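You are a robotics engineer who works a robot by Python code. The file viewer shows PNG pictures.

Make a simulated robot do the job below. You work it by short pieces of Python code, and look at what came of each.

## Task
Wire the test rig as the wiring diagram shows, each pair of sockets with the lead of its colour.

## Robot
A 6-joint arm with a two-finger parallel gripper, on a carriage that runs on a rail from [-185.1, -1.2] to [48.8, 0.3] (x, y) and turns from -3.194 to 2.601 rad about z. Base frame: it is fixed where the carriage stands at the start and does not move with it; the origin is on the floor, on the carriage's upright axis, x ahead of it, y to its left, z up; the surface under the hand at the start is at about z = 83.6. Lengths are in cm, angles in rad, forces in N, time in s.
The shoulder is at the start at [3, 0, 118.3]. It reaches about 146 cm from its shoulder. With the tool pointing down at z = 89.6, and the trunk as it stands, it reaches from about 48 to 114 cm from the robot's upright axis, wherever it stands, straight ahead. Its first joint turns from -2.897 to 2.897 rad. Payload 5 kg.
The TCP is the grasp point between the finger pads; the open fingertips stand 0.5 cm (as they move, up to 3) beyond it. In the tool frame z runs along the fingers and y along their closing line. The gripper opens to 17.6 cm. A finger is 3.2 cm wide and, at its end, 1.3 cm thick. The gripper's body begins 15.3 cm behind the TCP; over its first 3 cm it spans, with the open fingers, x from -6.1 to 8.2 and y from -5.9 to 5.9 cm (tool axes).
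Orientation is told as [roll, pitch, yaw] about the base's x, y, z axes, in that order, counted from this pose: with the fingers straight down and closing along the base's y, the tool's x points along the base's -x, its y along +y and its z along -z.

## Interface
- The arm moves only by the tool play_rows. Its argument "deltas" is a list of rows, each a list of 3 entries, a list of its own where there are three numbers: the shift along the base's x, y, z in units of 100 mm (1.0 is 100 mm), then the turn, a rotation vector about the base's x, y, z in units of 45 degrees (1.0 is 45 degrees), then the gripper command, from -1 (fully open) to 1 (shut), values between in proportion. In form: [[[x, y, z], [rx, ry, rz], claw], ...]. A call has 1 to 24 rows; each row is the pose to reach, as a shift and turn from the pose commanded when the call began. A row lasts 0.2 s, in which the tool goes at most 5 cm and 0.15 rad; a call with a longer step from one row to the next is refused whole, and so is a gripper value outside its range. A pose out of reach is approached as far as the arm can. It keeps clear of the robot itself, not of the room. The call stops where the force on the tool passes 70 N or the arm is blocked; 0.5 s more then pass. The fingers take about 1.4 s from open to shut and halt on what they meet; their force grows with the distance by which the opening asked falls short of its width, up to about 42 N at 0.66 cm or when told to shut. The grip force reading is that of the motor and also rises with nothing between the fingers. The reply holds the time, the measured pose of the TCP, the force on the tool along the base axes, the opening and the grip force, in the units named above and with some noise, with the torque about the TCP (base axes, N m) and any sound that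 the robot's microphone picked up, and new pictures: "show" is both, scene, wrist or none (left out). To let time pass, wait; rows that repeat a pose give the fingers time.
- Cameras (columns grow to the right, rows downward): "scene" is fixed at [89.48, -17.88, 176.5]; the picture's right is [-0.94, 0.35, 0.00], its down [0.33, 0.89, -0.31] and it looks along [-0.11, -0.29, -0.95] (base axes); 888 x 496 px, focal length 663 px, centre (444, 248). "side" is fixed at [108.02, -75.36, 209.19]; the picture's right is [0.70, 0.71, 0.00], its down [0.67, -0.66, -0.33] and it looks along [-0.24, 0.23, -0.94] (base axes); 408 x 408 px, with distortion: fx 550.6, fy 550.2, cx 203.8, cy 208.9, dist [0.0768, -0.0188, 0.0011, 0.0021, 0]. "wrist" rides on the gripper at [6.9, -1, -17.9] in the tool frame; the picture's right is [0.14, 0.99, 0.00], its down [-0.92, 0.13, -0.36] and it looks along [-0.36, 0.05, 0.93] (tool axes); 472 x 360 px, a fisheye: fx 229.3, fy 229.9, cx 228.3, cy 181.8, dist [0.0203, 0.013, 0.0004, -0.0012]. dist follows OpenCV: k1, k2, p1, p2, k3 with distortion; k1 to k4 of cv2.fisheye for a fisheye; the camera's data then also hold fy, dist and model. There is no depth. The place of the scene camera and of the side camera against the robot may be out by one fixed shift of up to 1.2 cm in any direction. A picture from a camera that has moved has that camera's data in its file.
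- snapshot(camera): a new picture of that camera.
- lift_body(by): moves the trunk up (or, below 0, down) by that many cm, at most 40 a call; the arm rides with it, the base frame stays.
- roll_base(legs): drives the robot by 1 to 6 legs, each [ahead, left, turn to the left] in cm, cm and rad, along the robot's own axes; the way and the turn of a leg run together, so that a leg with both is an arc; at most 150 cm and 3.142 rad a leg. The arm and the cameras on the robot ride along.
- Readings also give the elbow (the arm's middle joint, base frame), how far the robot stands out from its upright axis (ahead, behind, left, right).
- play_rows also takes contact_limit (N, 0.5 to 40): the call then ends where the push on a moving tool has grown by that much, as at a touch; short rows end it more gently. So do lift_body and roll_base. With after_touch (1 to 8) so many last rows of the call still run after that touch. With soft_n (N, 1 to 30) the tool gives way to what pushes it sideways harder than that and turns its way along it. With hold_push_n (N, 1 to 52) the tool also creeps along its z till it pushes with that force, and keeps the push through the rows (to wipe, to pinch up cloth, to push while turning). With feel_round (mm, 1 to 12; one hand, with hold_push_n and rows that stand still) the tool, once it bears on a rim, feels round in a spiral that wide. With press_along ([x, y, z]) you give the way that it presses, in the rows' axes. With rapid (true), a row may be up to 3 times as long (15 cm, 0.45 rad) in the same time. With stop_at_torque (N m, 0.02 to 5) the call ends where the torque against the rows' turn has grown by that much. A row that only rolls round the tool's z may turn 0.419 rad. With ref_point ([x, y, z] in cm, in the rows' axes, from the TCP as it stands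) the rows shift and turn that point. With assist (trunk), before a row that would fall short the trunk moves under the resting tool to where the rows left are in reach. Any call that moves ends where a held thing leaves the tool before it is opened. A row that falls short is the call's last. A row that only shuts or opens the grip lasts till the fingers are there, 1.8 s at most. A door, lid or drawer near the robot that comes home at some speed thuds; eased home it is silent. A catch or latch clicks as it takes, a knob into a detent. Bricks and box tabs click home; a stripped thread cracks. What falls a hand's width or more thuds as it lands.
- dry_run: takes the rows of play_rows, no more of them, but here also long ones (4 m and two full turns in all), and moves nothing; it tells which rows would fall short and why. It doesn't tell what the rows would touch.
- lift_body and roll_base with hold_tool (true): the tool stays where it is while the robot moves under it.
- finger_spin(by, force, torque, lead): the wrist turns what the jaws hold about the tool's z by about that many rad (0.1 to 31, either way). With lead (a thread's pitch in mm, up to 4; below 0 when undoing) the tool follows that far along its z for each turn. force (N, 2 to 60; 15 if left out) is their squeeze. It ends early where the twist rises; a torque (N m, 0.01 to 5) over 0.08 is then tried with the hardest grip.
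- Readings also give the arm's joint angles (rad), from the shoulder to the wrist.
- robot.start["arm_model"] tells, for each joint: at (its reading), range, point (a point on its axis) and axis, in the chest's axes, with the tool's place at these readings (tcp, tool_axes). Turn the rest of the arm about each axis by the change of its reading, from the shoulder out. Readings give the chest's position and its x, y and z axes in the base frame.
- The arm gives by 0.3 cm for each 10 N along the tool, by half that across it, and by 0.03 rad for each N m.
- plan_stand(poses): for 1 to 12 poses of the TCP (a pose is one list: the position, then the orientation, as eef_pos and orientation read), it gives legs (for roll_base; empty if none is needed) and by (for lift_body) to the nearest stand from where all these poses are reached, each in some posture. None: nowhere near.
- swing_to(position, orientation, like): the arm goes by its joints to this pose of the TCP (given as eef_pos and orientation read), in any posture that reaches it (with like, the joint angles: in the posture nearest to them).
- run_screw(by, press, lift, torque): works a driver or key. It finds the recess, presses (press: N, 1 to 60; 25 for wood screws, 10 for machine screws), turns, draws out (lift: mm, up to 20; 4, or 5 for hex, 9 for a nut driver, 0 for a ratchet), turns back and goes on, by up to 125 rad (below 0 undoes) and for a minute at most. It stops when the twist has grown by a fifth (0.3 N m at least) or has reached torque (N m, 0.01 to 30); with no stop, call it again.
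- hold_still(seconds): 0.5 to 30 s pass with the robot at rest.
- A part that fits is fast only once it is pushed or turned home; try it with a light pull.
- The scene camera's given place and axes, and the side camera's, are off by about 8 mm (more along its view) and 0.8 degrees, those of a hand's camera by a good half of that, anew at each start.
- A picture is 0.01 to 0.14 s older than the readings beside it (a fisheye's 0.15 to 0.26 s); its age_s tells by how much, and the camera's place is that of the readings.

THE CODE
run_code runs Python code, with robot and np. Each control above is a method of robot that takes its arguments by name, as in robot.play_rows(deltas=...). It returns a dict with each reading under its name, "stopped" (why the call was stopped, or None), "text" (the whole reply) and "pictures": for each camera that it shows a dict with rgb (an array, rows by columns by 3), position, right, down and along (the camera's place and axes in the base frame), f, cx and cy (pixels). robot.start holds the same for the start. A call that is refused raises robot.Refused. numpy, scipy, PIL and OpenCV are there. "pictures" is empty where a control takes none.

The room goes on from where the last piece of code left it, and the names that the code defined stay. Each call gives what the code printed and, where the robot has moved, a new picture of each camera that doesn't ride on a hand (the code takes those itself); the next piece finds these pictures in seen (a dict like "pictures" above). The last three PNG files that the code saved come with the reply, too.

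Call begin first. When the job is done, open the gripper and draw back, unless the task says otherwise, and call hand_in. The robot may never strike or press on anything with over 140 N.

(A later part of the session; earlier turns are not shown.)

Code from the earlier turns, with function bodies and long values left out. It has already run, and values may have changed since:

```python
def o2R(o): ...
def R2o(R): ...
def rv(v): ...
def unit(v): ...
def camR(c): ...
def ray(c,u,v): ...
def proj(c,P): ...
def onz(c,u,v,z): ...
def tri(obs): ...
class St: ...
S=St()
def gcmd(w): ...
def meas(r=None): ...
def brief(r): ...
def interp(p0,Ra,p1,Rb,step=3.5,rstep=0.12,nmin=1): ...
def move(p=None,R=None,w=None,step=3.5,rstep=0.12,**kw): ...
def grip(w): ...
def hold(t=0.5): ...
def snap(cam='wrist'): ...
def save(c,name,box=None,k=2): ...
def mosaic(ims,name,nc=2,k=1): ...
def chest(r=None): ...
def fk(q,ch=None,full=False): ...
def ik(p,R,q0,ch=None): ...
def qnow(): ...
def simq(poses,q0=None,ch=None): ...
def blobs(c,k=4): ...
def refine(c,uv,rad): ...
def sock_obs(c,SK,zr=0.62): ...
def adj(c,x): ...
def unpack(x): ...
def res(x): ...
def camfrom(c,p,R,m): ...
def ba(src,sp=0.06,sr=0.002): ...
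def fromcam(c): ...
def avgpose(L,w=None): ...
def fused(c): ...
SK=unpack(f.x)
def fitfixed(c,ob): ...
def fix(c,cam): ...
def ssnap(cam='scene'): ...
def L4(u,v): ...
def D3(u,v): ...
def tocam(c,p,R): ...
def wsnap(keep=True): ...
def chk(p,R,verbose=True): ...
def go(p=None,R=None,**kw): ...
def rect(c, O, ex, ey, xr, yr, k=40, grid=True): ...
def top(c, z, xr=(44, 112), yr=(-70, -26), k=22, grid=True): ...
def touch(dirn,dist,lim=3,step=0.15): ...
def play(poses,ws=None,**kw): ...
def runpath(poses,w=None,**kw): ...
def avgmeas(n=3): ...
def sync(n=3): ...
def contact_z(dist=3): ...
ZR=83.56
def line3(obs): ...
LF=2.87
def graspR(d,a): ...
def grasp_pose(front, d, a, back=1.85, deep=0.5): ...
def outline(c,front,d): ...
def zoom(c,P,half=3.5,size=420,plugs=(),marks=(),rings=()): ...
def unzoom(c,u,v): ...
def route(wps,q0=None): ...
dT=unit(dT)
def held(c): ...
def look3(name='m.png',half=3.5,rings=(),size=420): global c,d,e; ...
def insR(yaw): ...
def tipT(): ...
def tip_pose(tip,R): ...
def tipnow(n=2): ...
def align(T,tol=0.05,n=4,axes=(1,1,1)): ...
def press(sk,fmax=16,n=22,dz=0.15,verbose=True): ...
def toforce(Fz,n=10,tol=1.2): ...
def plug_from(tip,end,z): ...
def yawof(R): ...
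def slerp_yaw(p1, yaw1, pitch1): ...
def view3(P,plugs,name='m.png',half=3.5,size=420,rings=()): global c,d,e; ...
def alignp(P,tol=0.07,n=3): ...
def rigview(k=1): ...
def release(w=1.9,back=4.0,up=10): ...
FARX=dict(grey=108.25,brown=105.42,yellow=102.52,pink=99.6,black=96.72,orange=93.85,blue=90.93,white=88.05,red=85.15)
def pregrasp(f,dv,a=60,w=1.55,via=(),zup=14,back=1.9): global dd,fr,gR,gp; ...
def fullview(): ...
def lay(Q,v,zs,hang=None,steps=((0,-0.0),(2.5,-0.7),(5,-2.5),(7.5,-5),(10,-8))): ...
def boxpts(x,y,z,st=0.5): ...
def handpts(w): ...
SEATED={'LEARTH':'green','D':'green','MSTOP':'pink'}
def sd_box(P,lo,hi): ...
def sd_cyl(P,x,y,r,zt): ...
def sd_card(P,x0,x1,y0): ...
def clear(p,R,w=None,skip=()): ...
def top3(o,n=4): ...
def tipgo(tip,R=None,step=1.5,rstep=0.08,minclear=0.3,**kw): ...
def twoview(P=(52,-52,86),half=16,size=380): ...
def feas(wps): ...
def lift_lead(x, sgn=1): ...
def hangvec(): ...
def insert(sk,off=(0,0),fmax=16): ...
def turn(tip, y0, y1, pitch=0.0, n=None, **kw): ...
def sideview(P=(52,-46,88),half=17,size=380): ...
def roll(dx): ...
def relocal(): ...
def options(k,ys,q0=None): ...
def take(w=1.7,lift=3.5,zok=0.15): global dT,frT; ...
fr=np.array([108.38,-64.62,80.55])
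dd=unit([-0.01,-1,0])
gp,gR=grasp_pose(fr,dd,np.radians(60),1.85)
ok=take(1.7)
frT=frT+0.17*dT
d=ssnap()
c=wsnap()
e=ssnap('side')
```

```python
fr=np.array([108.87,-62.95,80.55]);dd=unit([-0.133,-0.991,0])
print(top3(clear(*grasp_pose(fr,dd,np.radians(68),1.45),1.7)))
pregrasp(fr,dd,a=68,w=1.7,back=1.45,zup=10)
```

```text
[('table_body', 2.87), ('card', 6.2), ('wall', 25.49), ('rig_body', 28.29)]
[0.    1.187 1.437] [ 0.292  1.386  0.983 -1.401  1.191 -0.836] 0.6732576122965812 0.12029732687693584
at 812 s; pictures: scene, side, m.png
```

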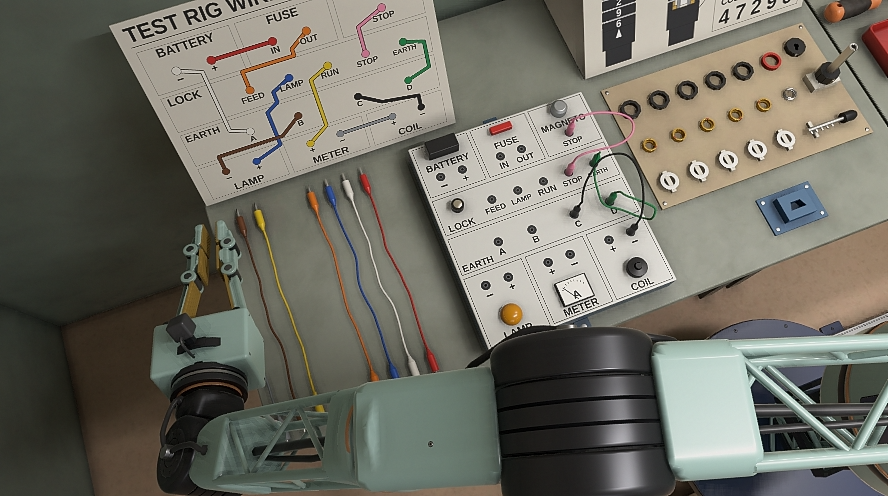

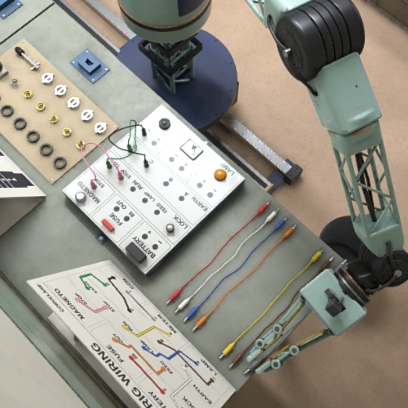

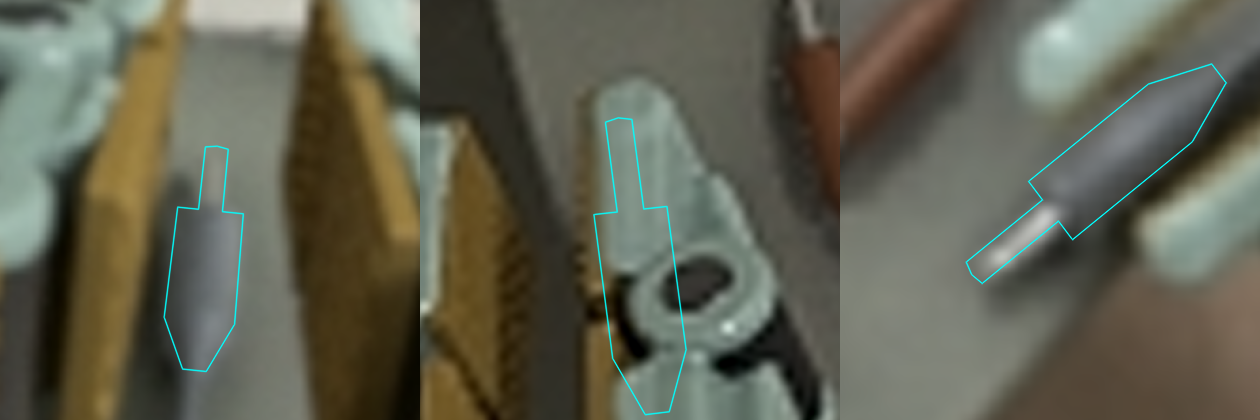

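```python
def take(w=1.7,lift=3.5,zok=0.15,sq=0.5):
    global frT,dT
    if abs(S.w-w)>0.05: grip(w)
    sync(2)
    r=move(gp+[0,0,1.8],gR,step=0.6,contact_limit=4);assert not r['stopped']
    r=move(gp+[0,0,1.25],gR,step=0.3,contact_limit=4);assert not r['stopped']
    alignp(gp)
    r=touch((0,0,-1),1.9,lim=3,step=0.13);p,R,F=avgmeas(2);print('touch',bool(r['stopped']),p-gp,'along',(p-gp)@dd,F)
    if p[2]-gp[2]>zok: print('TOO HIGH');return False
    if F[2]>1.5: move(S.p+[0,0,0.07]);print(avgmeas(1)[2])
    r=grip(sq);r=hold(0.5);brief(r)
    p,R,F=avgmeas(2)
    frT=R.T@(fr-p);frT[1]=0;dT=R.T@dd;dT[1]=0;dT=unit(dT);print(frT,dT,F)
    if not 0.9<S.last['gripper_width']<1.15: print('ODD WIDTH');return False
    r=move(S.p+[0,0,0.6],step=0.2,contact_limit=4);r=hold(1)
    if r['gripper_width']<0.9: print('LOST',r['gripper_width']);return False
    r=move(S.p+[0,0,lift-0.6],step=1,contact_limit=4);brief(r)
    return r['gripper_width']>0.9
def watch(n=4,dt=4,name='k.png'):
    ims=[]
    for i in range(n):
        if i:hold(dt)
        c=wsnap();h=held(c);ims.append(zoom(c,h[0],2.8,330,plugs=[h]));print(c['w'],S.last['grasp_force'],end=' | ')
    mosaic(ims,name,n)
ok=take(1.7,lift=1.3);print(ok)
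if ok: watch();look3('g.png')
```

```text
touch True [ 0.083 -0.143 -0.155] along 0.1301555381367833 [-0.05   0.105  0.22 ]
t 825.2 p [109.45, -59.64, 82.57] o [-0.015, 1.186, 1.424] F [0.0, -0.1, -0.6] T [-0.01, 0.02, 0.03] w 1.05 gf 26.7 stop None mean force: [0.28, -0.03, -0.52]
[-0.49   0.     3.847] [0.375 0.    0.927] [-0.215 -0.22   0.06 ]
t 828.9 p [109.45, -59.41, 83.92] o [-0.015, 1.184, 1.424] F [0.7, 0.0, 0.0] T [-0.04, 0.02, 0.03] w 1.05 gf 27.1 stop None
True
1.05 26.5 | 1.0 27.2 | 1.0 26.4 | 1.0 26.6 |
at 843 s; pictures: scene, side, k.png, g.png
```

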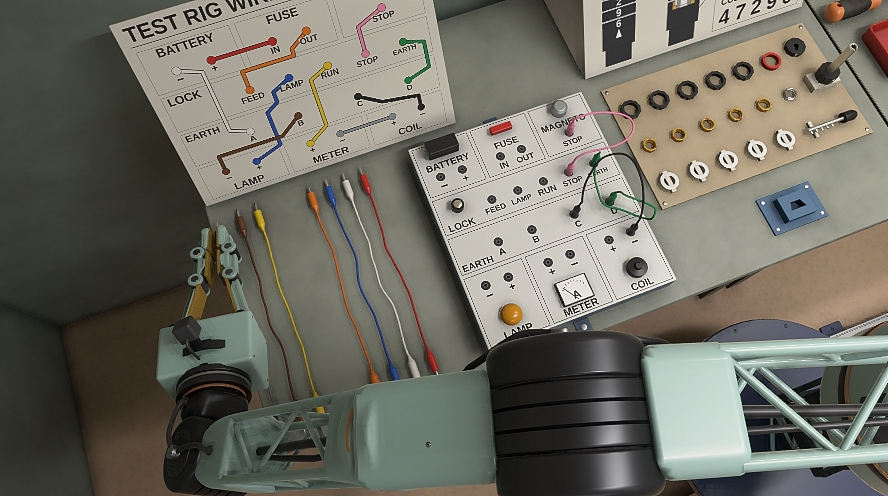

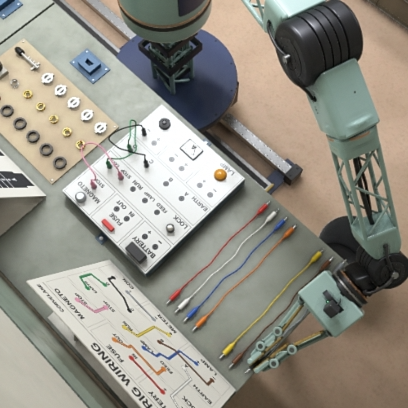

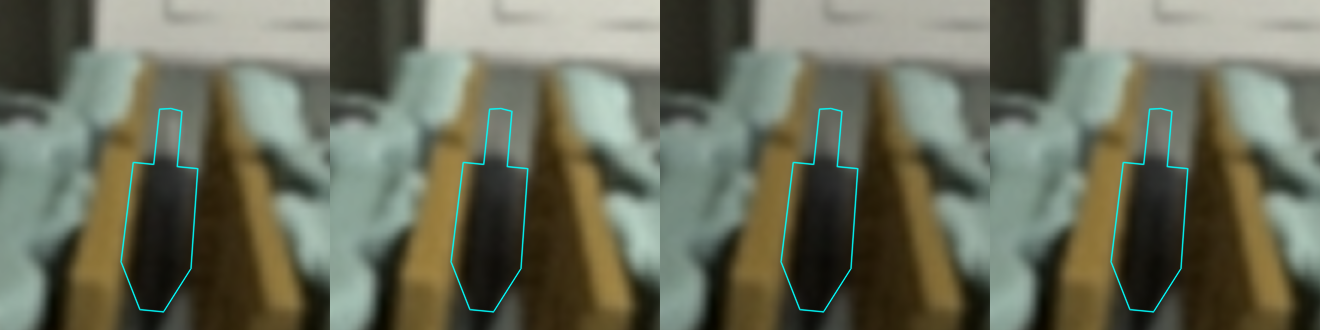

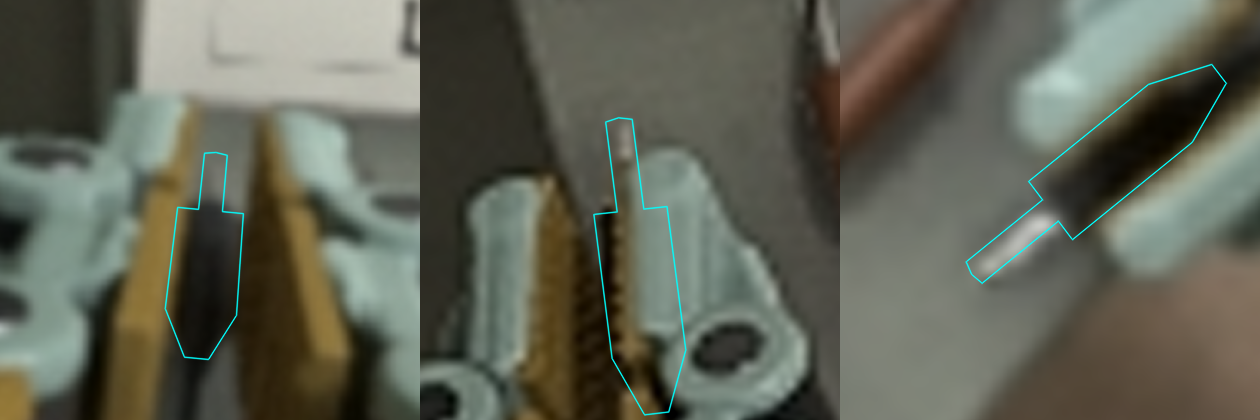

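```python
frT=frT-0.08*np.array([dT[2],0,-dT[0]])
tipgo((107.3,-62,86),step=0.8);print(S.last['gripper_width'])
tipgo((106.5,-57,93),step=1.2);tipgo((106.5,-48,103),step=1.2);tipgo((106.5,-43,112),step=1.2);tipgo((104,-43,119),step=1.2);print(S.last['gripper_width'])
tipgo((96,-44,119),step=1.2);roll(-14);print(S.p,S.last['gripper_width'])
options('COIL+',[1.2,1.4,1.57,1.75,-2.6,-3.0]);options('MET-',[1.2,1.57,1.75,1.9])
tipgo((73,-48,115),insR(1.57));tipgo((66.5,-55,112),insR(0.5));hold(1.5)
look3('g.png')
```

```text
1.0
1.0
None [0.52, -0.03, -0.002]
[ 82.799 -39.478 120.951] 1.0
COIL+ 1.2 [('COIL-', 0.06), ('rig', 0.1), ('C', 1.13), ('D', 1.92)]
COIL+ 1.4 [('rig', 0.1), ('COIL-', 0.25), ('C', 0.73), ('D', 1.57)]
COIL+ 1.57 [('rig', 0.1), ('COIL-', 0.49), ('C', 1.19), ('D', 1.23)]
COIL+ 1.75 [('rig', 0.1), ('D', 0.67), ('COIL-', 0.85), ('C', 1.63)]
COIL+ -2.6 [('rig', 0.1), ('coil', 1.4), ('COIL-', 1.96), ('C', 2.72)]
COIL+ -3.0 [('rig', 0.1), ('coil', 1.88), ('C', 2.08), ('COIL-', 2.45)]
MET- 1.2 [('rig', 0.1), ('C', 2.02), ('meter', 2.58), ('D', 4.86)]
MET- 1.57 [('rig', 0.1), ('C', 1.23), ('meter', 3.04), ('D', 5.34)]
MET- 1.75 [('rig', 0.1), ('C', 0.74), ('meter', 2.68), ('D', 5.9)]
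MET- 1.9 [('rig', 0.1), ('C', 0.96), ('meter', 2.4), ('D', 6.44)]
at 871 s; pictures: scene, side, g.png
```

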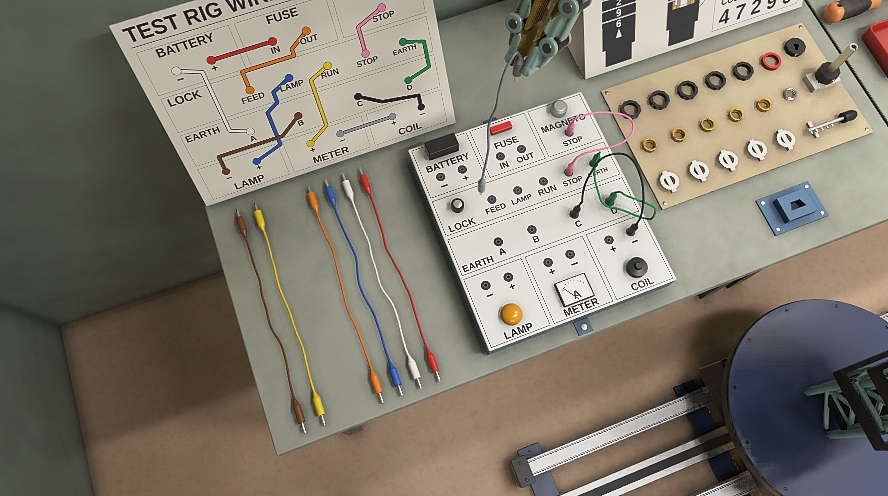

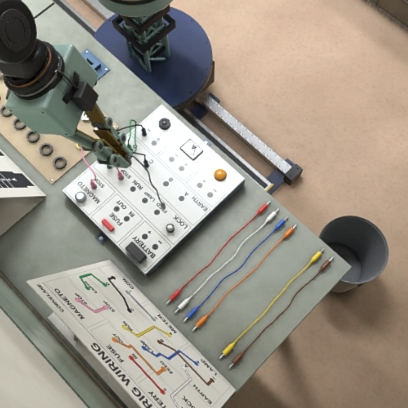

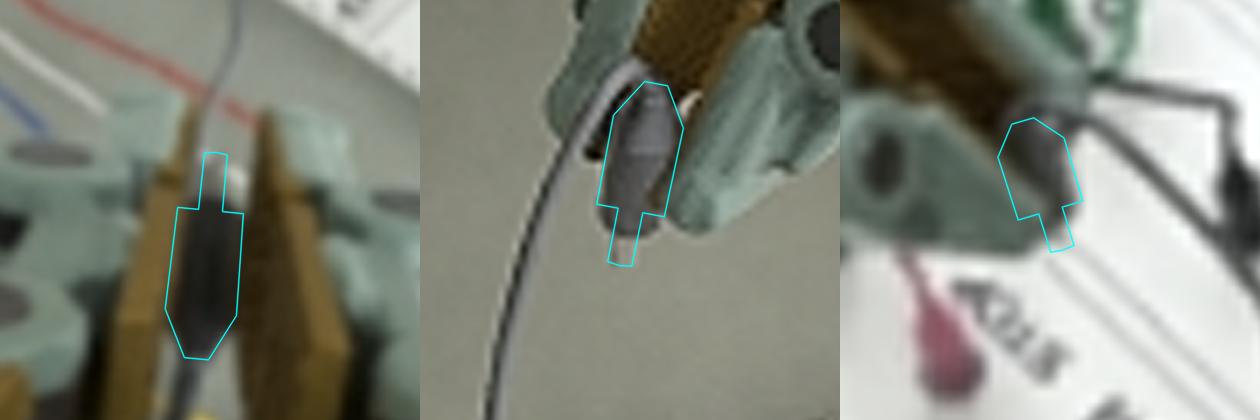

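```python
sk=SK['COIL+'];ims=[]
lay((69.5,-53.8),(-0.1,1),ZR,hangvec());ims.append(rigview())
tipgo((59,-41,92),insR(1.1),step=1);ims.append(rigview())
tipgo(sk+[0,0,5],insR(1.7),step=1);tipgo(sk+[0,0,1.5],step=0.7,contact_limit=3);ims.append(rigview())
mosaic(ims,'d.png',3,1.2)
look3(rings=[sk],half=4);print(S.last['joint angles'])
```

```text
[0.803, 0.796, 0.0, 1.857, 0.311, 0.822, -2.756]
at 889 s; pictures: scene, side, d.png, m.png
```

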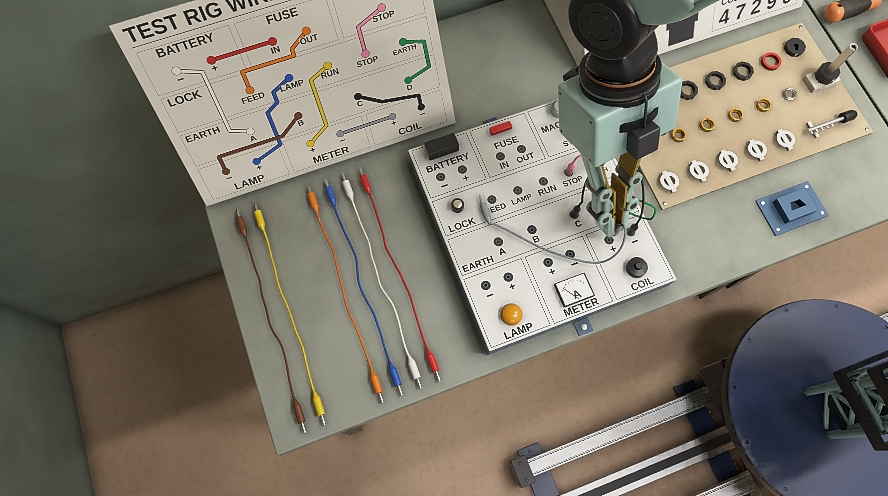

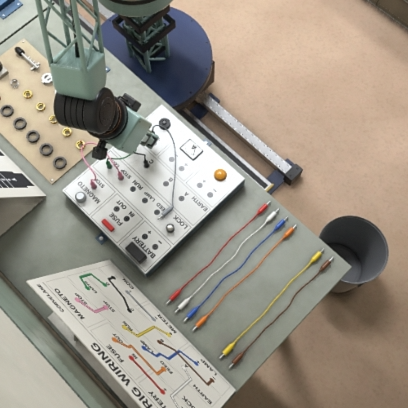

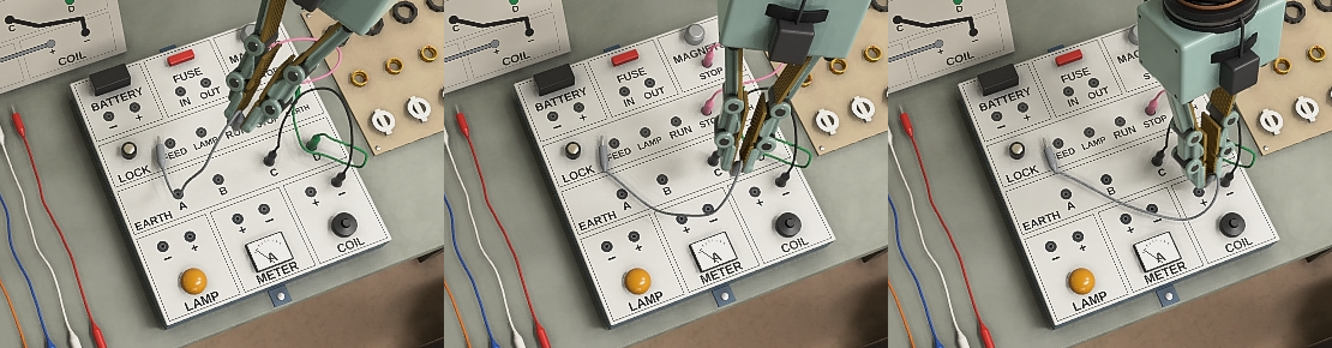

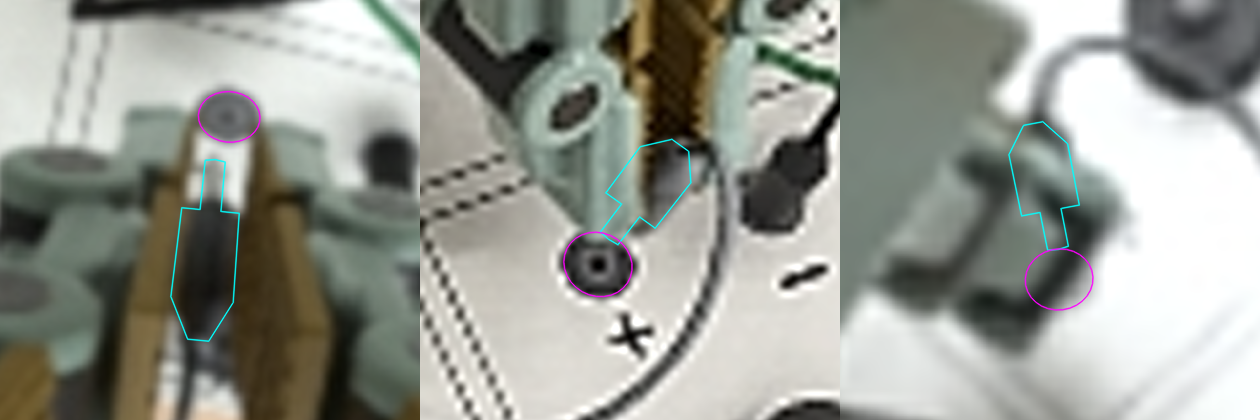

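```python
def insert(sk,off=(0,0),fmax=15):
    T=sk+np.r_[off,0]
    align(T+[0,0,0.9],tol=0.1,n=2)
    move(S.p+[0,0,-0.6],step=0.2,contact_limit=4)
    er,dv,F=align(T+[0,0,0.3],tol=0.07,n=3,axes=(1,1,0));print('aligned',er,dv,F)
    r=touch((0,0,-1),1.2,lim=4,step=0.1);t,dv,F=tipnow(2);print('touch',bool(r['stopped']),t-sk,F)
    if t[2]-sk[2]>-0.15 and np.linalg.norm((t-T)[:2])>0.15:
        move(S.p+np.r_[(T-t)[:2]*0.8,0.05]);t,dv,F=tipnow(1)
    log=[];snapd=None
    for i in range(30):
        if S.w>0.35 and t[2]-sk[2]<-0.6: grip(0.0)
        lat=np.clip(F[:2]*0.022,-0.1,0.1)*(np.abs(F[:2])>0.8)
        z=-0.15 if np.hypot(*F[:2])<4 else 0
        r=move(S.p+np.r_[lat,z]);t,dv,F=tipnow(1);log.append(np.r_[t-sk,F]);dep=t[2]-sk[2]
        if 'heard' in r or 'heard' in S.last: snapd=dep
        if r['stopped'] or F[2]>(fmax if dep<-0.9 else 10) or dep<-2.0:break
    L=np.round(np.array(log),2);ok=snapd is not None and dep<-1.3
    print(L if len(L)<6 or not ok else L[[0,-5,-3,-2,-1]])
    if dep<-1.0:
        TT=[];FF=[]
        for i in range(4): r=hold(0.5);TT.append(r['ft_torque']);FF.append(r['mean force'])
        TT=np.mean(TT,0);FF=np.mean(FF,0);rr=(S.R@frT)/100
        print('snap at',snapd,'torque',TT[:2],'if all on plug',np.cross(rr,FF)[:2],'w',S.last['gripper_width'])
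    return ok
ok=insert(sk)
look3('i.png',rings=[sk],half=3)
if ok:
    release(1.55);SEATED['COIL+']='grey';d=ssnap();save(top(d,ZR+0.55,(62,78),(-58,-42),50),'t.png',k=1)
```

```text
aligned [-0.03   0.024  0.   ] [ 0.004 -0.005 -1.   ] [-0.125 -0.035 -0.055]
touch True [ 0.003 -0.117 -0.712] [-1.15  -2.16  -2.155]
SOUND heard snap
[[ 0.03 -0.11 -0.71 -0.83 -0.96  2.95]
 [-0.01 -0.06 -1.35  2.63  0.02  9.29]
 [ 0.02 -0.08 -1.74  0.59  0.2   7.79]
 [ 0.01 -0.1  -1.72  1.12 -0.06 12.12]
 [ 0.04 -0.11 -1.7   2.35  2.71 15.38]]
snap at -1.615047123484203 torque [ 0.457 -0.07 ] if all on plug [ 0.397 -0.049] w 1.0
t 925.3 p [54.56, -44.89, 100.88] o [-0.002, -0.386, 1.699] F [-0.3, 0.9, -0.2] T [0.01, 0.05, 0.03] w 1.6 gf 0.2 stop None
at 925 s; pictures: scene, side, i.png, t.png
```

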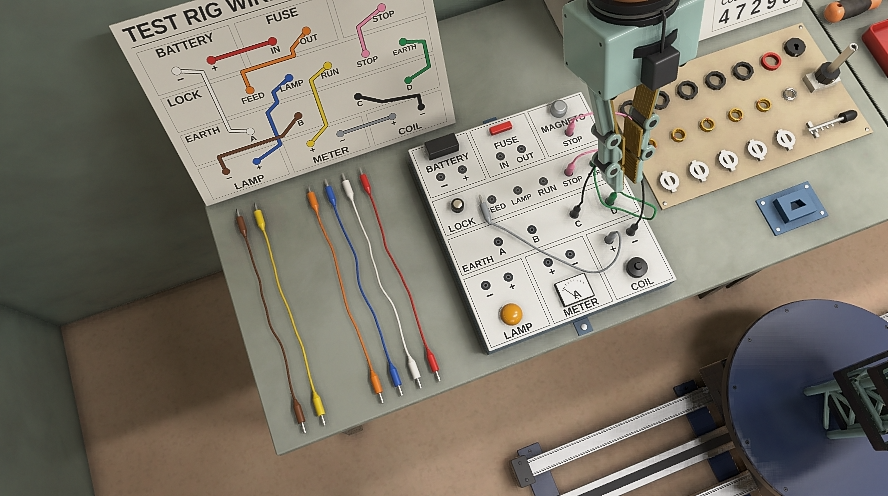

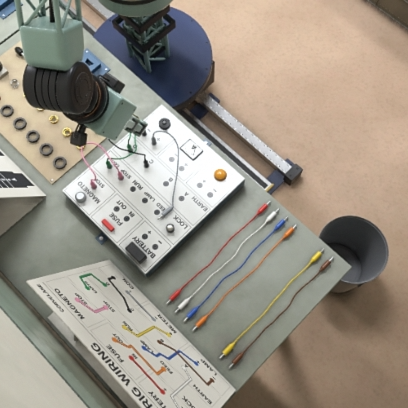

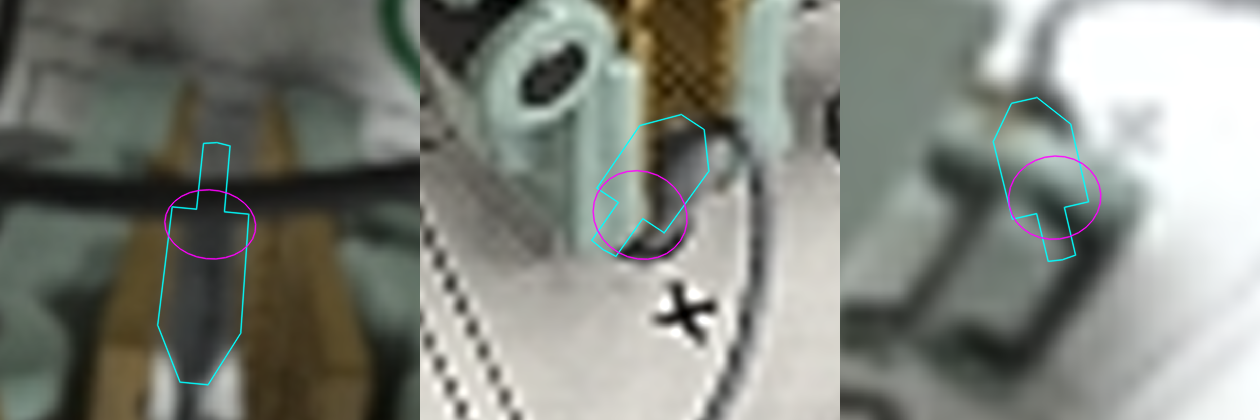

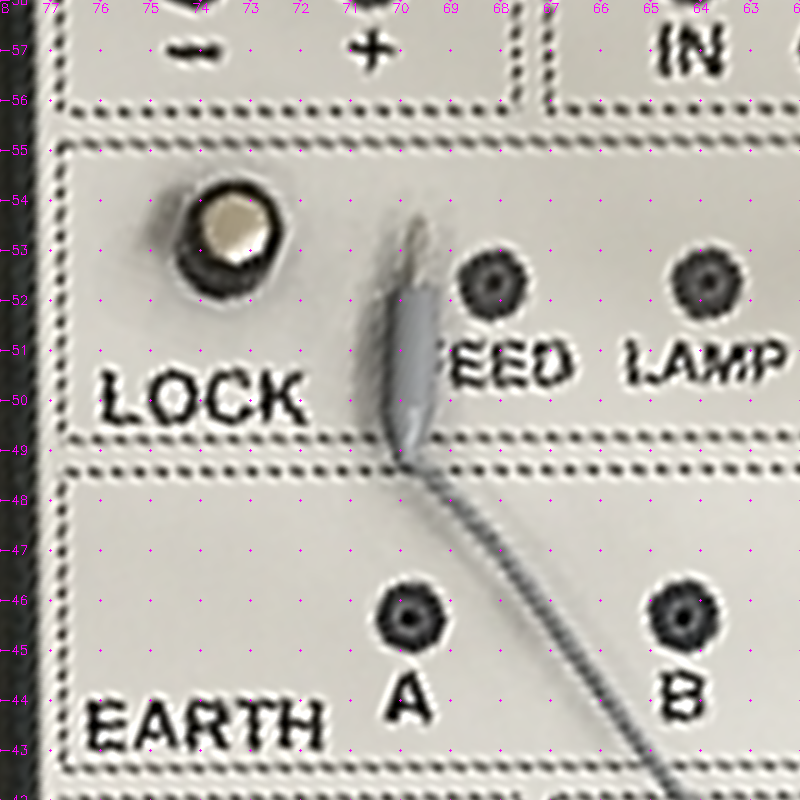

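```python
fr=np.array([69.72,-52.2,ZR+0.55]);dd=unit([-0.04,-1,0])
print(top3(clear(*grasp_pose(fr,dd,np.radians(64),1.65),1.6)))
pregrasp(fr,dd,a=64,back=1.65,w=1.6,via=[((64,-48,103),o2R((0,0.3,1.5)))])
```

```text
[('rig', 0.04), ('lock', 0.78), ('lamp', 1.92), ('rig_body', 4.19)]
[0.    1.117 1.531] [ 0.268  1.05   1.941 -1.727  1.088 -0.166] 0.29796999999999985 0.27570385325032865
at 935 s; pictures: scene, side, m.png
```

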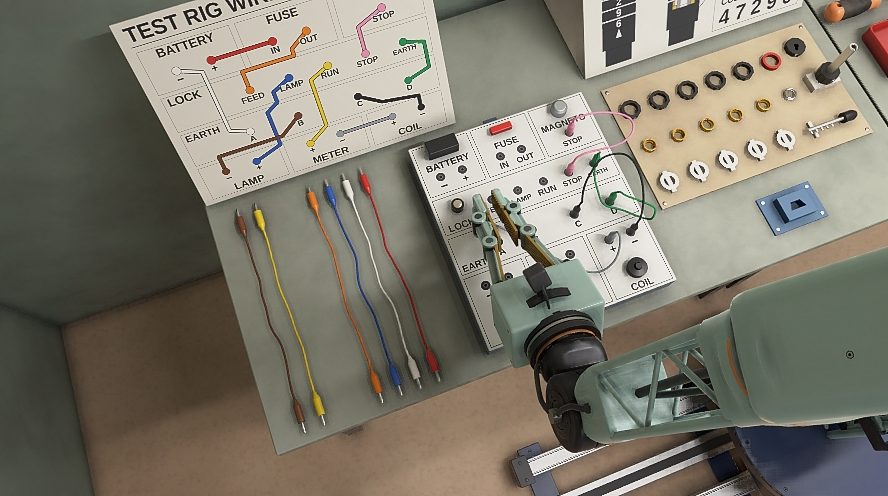

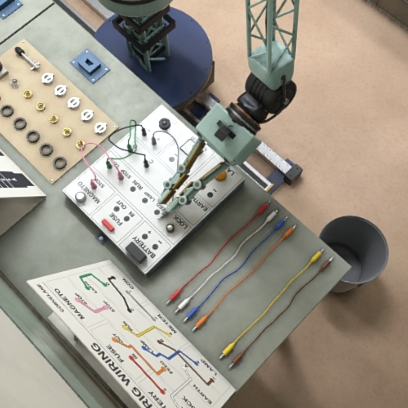

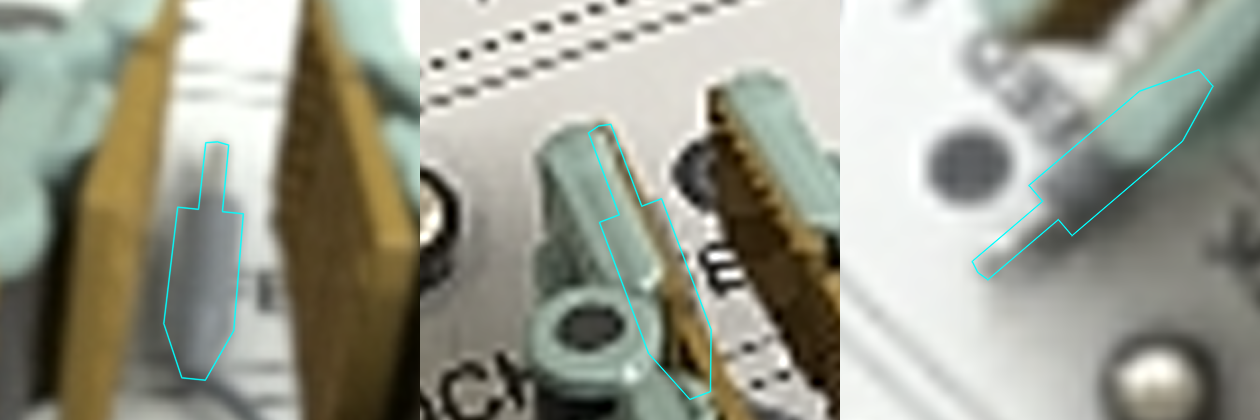

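```python
if take(1.6,lift=2):
    watch(2,4);ims=[]
    sk=SK['MET-']
    tipgo((68,-48,91),insR(1.45),contact_limit=4);ims.append(rigview())
    tipgo((61,-41,92),contact_limit=4);ims.append(rigview())
    tipgo(sk+[0,0,1.5],step=0.8,contact_limit=3);ims.append(rigview())
    mosaic(ims,'d.png',3,1.2)
    look3(rings=[sk],half=4);print(top3(clear(*tip_pose(sk-[0,0,1.6],S.R),1.7)))
```

```text
touch True [-0.087  0.021 -0.   ] along -0.017254624277871118 [-0.255  0.185  0.535]
t 943.8 p [69.71, -48.69, 86.32] o [0.008, 1.119, 1.538] F [0.5, 0.6, -0.4] T [0.02, -0.01, -0.01] w 1.04 gf 24.8 stop None mean force: [0.28, 0.25, 0.07]
[-0.389  0.     4.153] [0.437 0.    0.899] [ 0.08  -0.115  0.13 ]
t 947.7 p [69.94, -48.64, 88.27] o [0.008, 1.118, 1.538] F [0.0, -0.2, 0.2] T [0.03, -0.01, 0.0] w 1.04 gf 25.7 stop None
1.04 24.5 | 1.04 24.8 | [('rig', 0.26), ('C', 1.32), ('COIL+', 2.61), ('meter', 3.1)]
at 966 s; pictures: scene, side, k.png, d.png, m.png
```

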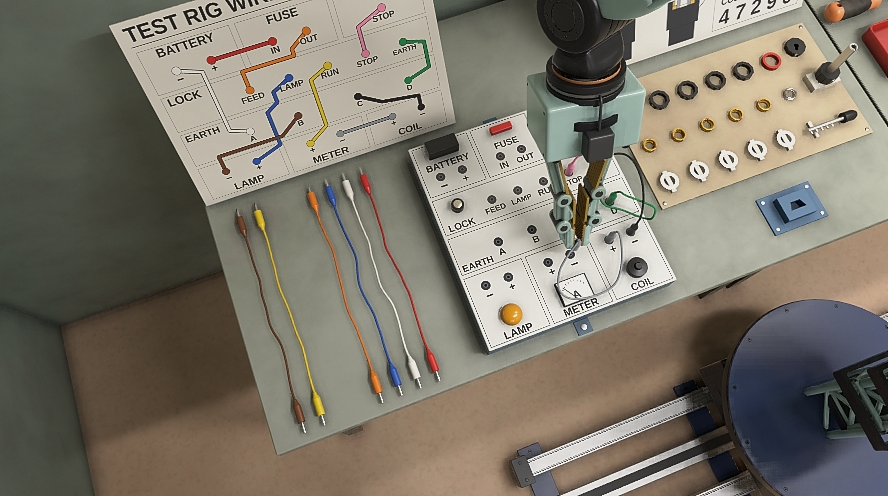

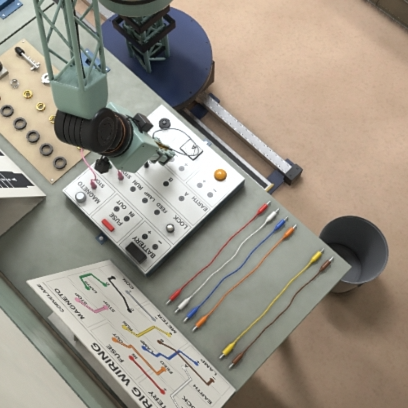

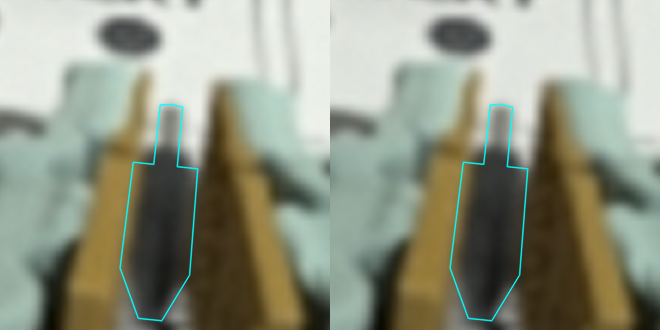

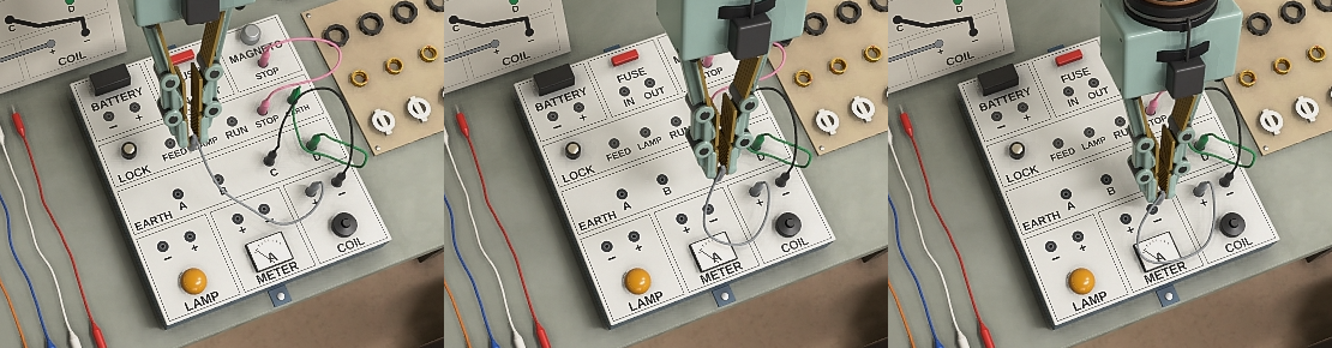

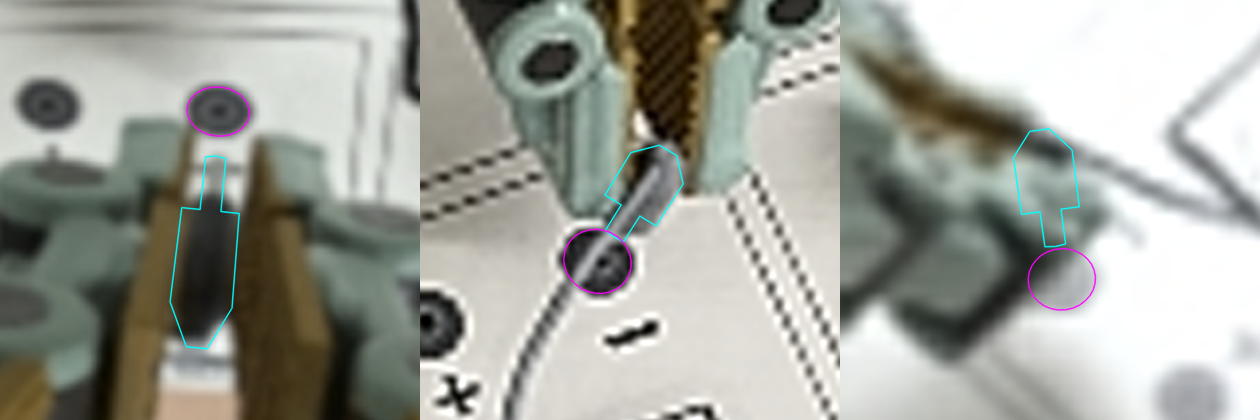

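```python
ok=insert(sk)
look3('i.png',rings=[sk],half=3)
if ok:
    release(1.7);SEATED['MET-']='grey'
    pregrasp((FARX['yellow']+0.05,-64.68,80.55),(0.003,-1,0),a=66,back=1.55,via=[((78,-46,103),o2R((0,0.4,1.57)))])
```

```text
aligned [-0.117  0.042 -0.   ] [-0.001 -0.003 -1.   ] [ 0.185 -0.335 -0.175]
touch True [-0.111  0.056 -0.184] [ 0.36  -0.29   0.635]
SOUND heard snap
[[-0.08  0.04 -0.33  1.1  -0.54  1.05]
 [ 0.05  0.   -1.43  1.29 -2.07  6.37]
 [ 0.01 -0.07 -1.64 -0.31  0.16  9.7 ]
 [-0.03 -0.04 -1.66 -1.31 -0.12 12.44]
 [ 0.07 -0.06 -1.63 -1.47 -0.32 16.81]]
snap at -1.6322098955568407 torque [ 0.34  -0.002] if all on plug [0.371 0.005] w 1.02
t 1004.4 p [59.81, -45.21, 101.06] o [-0.009, -0.452, 1.451] F [-0.2, 0.3, 0.3] T [0.02, 0.01, 0.03] w 1.67 gf 0.1 stop None
[0.    1.152 1.574] [ 0.299  1.424  0.853 -1.42   1.079 -0.968] 0.4629699999999999 0.17325183332358557
at 1015 s; pictures: scene, side, i.png, m.png
```

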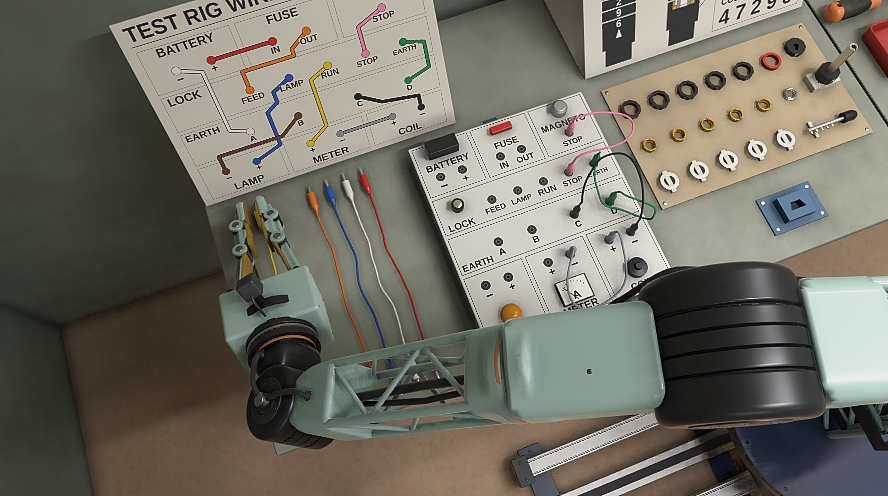

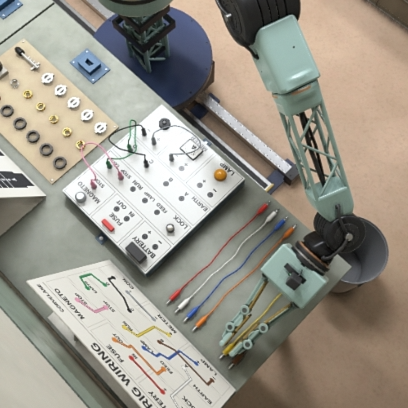

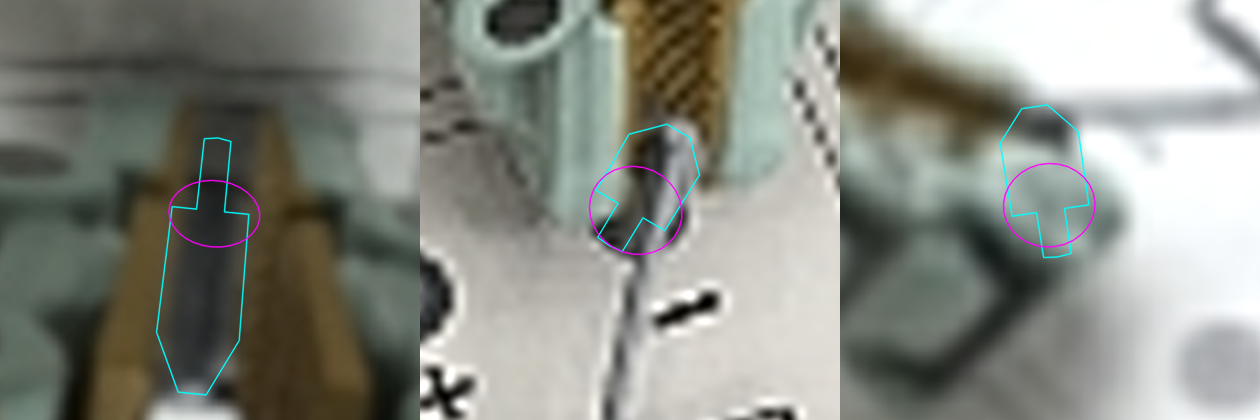

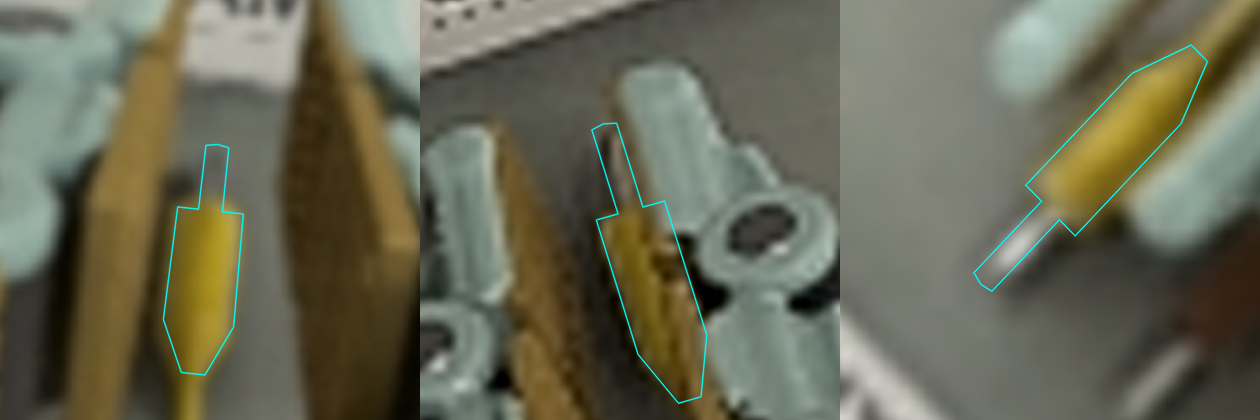

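```python
def lift_lead(x,sgn=1):
    y0=-48
    tipgo((x,y0-10*sgn,93),step=1.3);tipgo((x,y0-1*sgn,103),step=1.3);tipgo((x,y0+4*sgn,112),step=1.3);tipgo((x-4,y0+5*sgn,119),step=1.3)
if take(1.55,lift=1.5):
    watch(2,4);assert S.last['gripper_width']>0.95
    lift_lead(fr[0])
    tipgo((82,-44,119));tipgo((72,-50,116),insR(1.57));tipgo((63.5,-63,112),insR(0.5));hold(1.5)
    sk=SK['MET+'];ims=[]
    lay((67.0,-61.5),(0.1,1),ZR,hangvec());ims.append(rigview())
    tipgo((66,-45,92),insR(1.1),step=1);ims.append(rigview())
    tipgo(sk+[0,0,5],insR(1.7),step=1);tipgo(sk+[0,0,1.5],step=0.7,contact_limit=3);ims.append(rigview())
    mosaic(ims,'d.png',3,1.2)
    look3(rings=[sk],half=4);options('MET+',[1.5,1.7,1.9])
```

```text
touch True [ 0.158  0.03  -0.123] along -0.029074747202594318 [-0.41   0.235  0.285]
t 1027.8 p [102.66, -61.1, 82.57] o [0.0, 1.154, 1.576] F [-1.1, 0.1, 0.2] T [0.02, -0.01, 0.01] w 1.04 gf 26.2 stop None mean force: [-0.08, -0.26, 0.33]
[-0.4    0.     4.059] [0.405 0.    0.914] [-0.345 -0.135 -0.125]
t 1031.8 p [102.69, -61.24, 83.92] o [0.001, 1.154, 1.578] F [-0.9, 0.3, -0.2] T [-0.02, -0.02, 0.0] w 1.04 gf 26.4 stop None
1.04 27.3 | 1.04 26.2 | MET+ 1.5 [('rig', 0.25), ('MET-', 0.34), ('meter', 2.92), ('C', 3.05)]
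MET+ 1.7 [('rig', 0.25), ('MET-', 0.76), ('meter', 2.94), ('C', 3.46)]
MET+ 1.9 [('rig', 0.25), ('MET-', 0.8), ('meter', 2.66), ('C', 4.18)]
at 1075 s; pictures: scene, side, k.png, d.png, m.png
```

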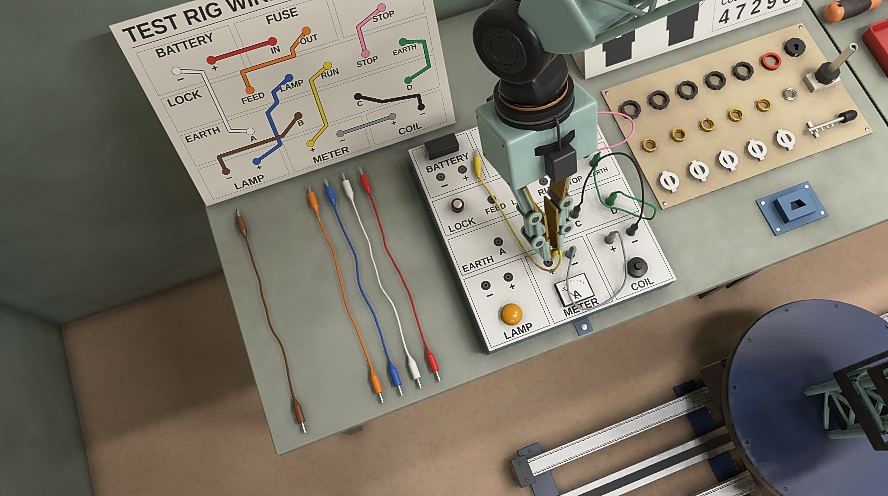

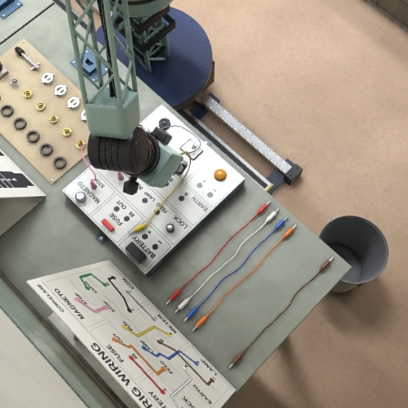

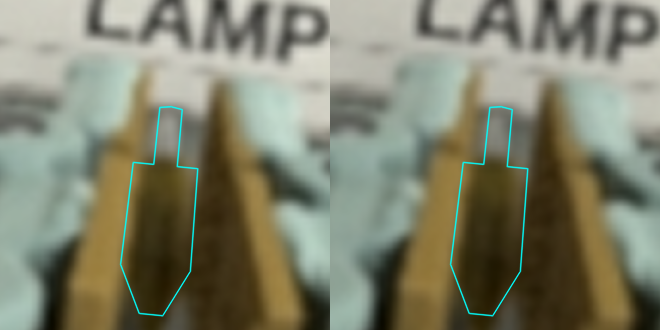

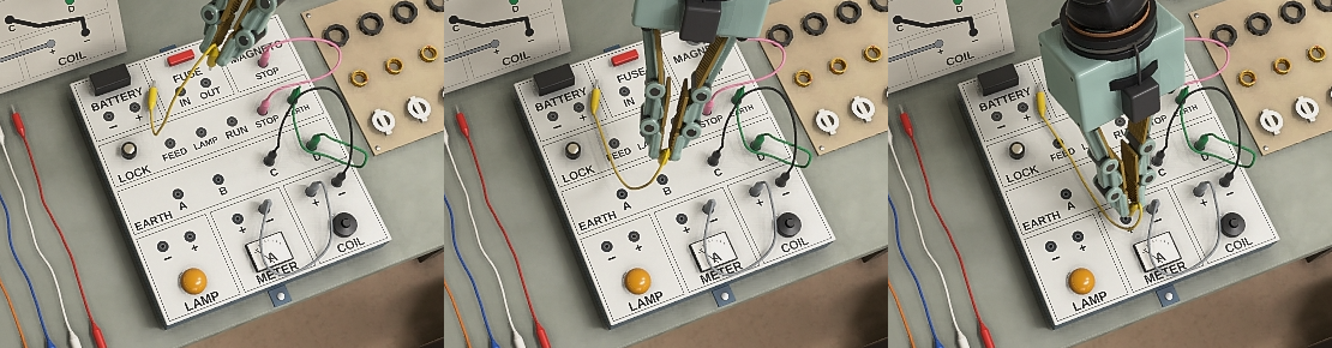

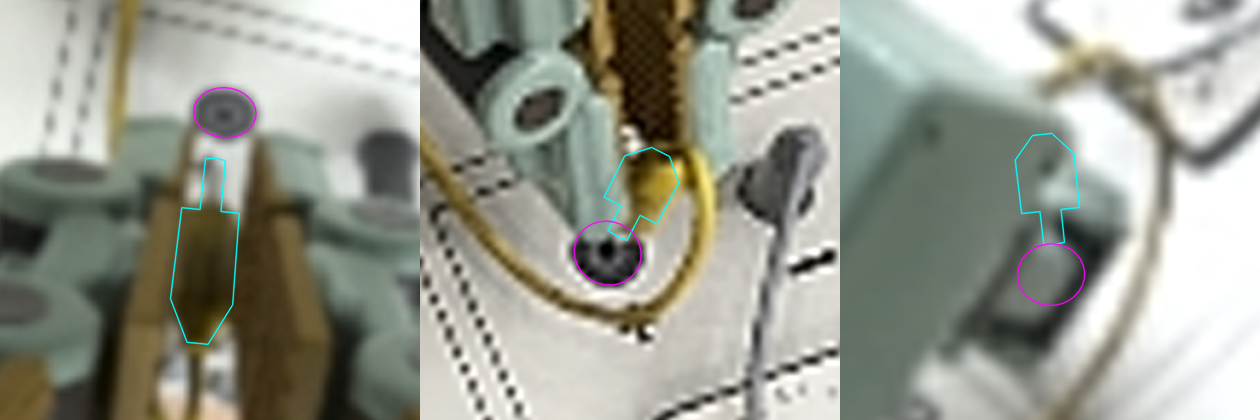

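```python
def fixdepth(h=0.53):
    global frT
    up=np.array([dT[2],0,-dT[0]]);cur=(frT-np.array([-1.6,0,LF]))@up;frT=frT+(h-cur)*up;print('depth was',cur,'back',(frT-np.array([-1.6,0,LF]))@dT,'gap',(frT-np.array([1.6,0,LF]))@dT)
fixdepth()
ok=insert(sk)
look3('i.png',rings=[sk],half=3)
if ok:
    release(1.6);SEATED['MET+']='yellow'
    go((60,-42,104),o2R((0,-0.3,1.2)))
    d=ssnap();save(top(d,ZR+0.55,(59,75),(-66,-50),50),'t.png',k=1)
```

```text
depth was 0.6159632181812947 back 1.5732284231027587 gap 0.27767215803613643
aligned [-0.015  0.035 -0.   ] [-0.001  0.003 -1.   ] [-0.15  0.01  0.06]
touch False [ 0.022 -0.134 -0.672] [-0.515 -1.335  2.37 ]
SOUND heard snap
[[ 0.02 -0.07 -0.8   0.1   0.28  1.64]
 [-0.02 -0.1  -1.38 -0.35  1.64  9.19]
 [ 0.09 -0.02 -1.79  0.65 -1.6   9.34]
 [ 0.07  0.01 -1.8   1.26  1.13 13.05]
 [ 0.04 -0.04 -1.77  2.21  2.05 15.31]]
snap at -1.7557563412591435 torque [ 0.378 -0.06 ] if all on plug [ 0.384 -0.018] w 0.98
t 1108.8 p [64.37, -45.05, 101.19] o [0.0, -0.416, 1.702] F [-0.2, 0.0, 0.2] T [-0.01, 0.02, 0.02] w 1.55 gf 0.1 stop None
at 1110 s; pictures: scene, side, i.png, t.png
```

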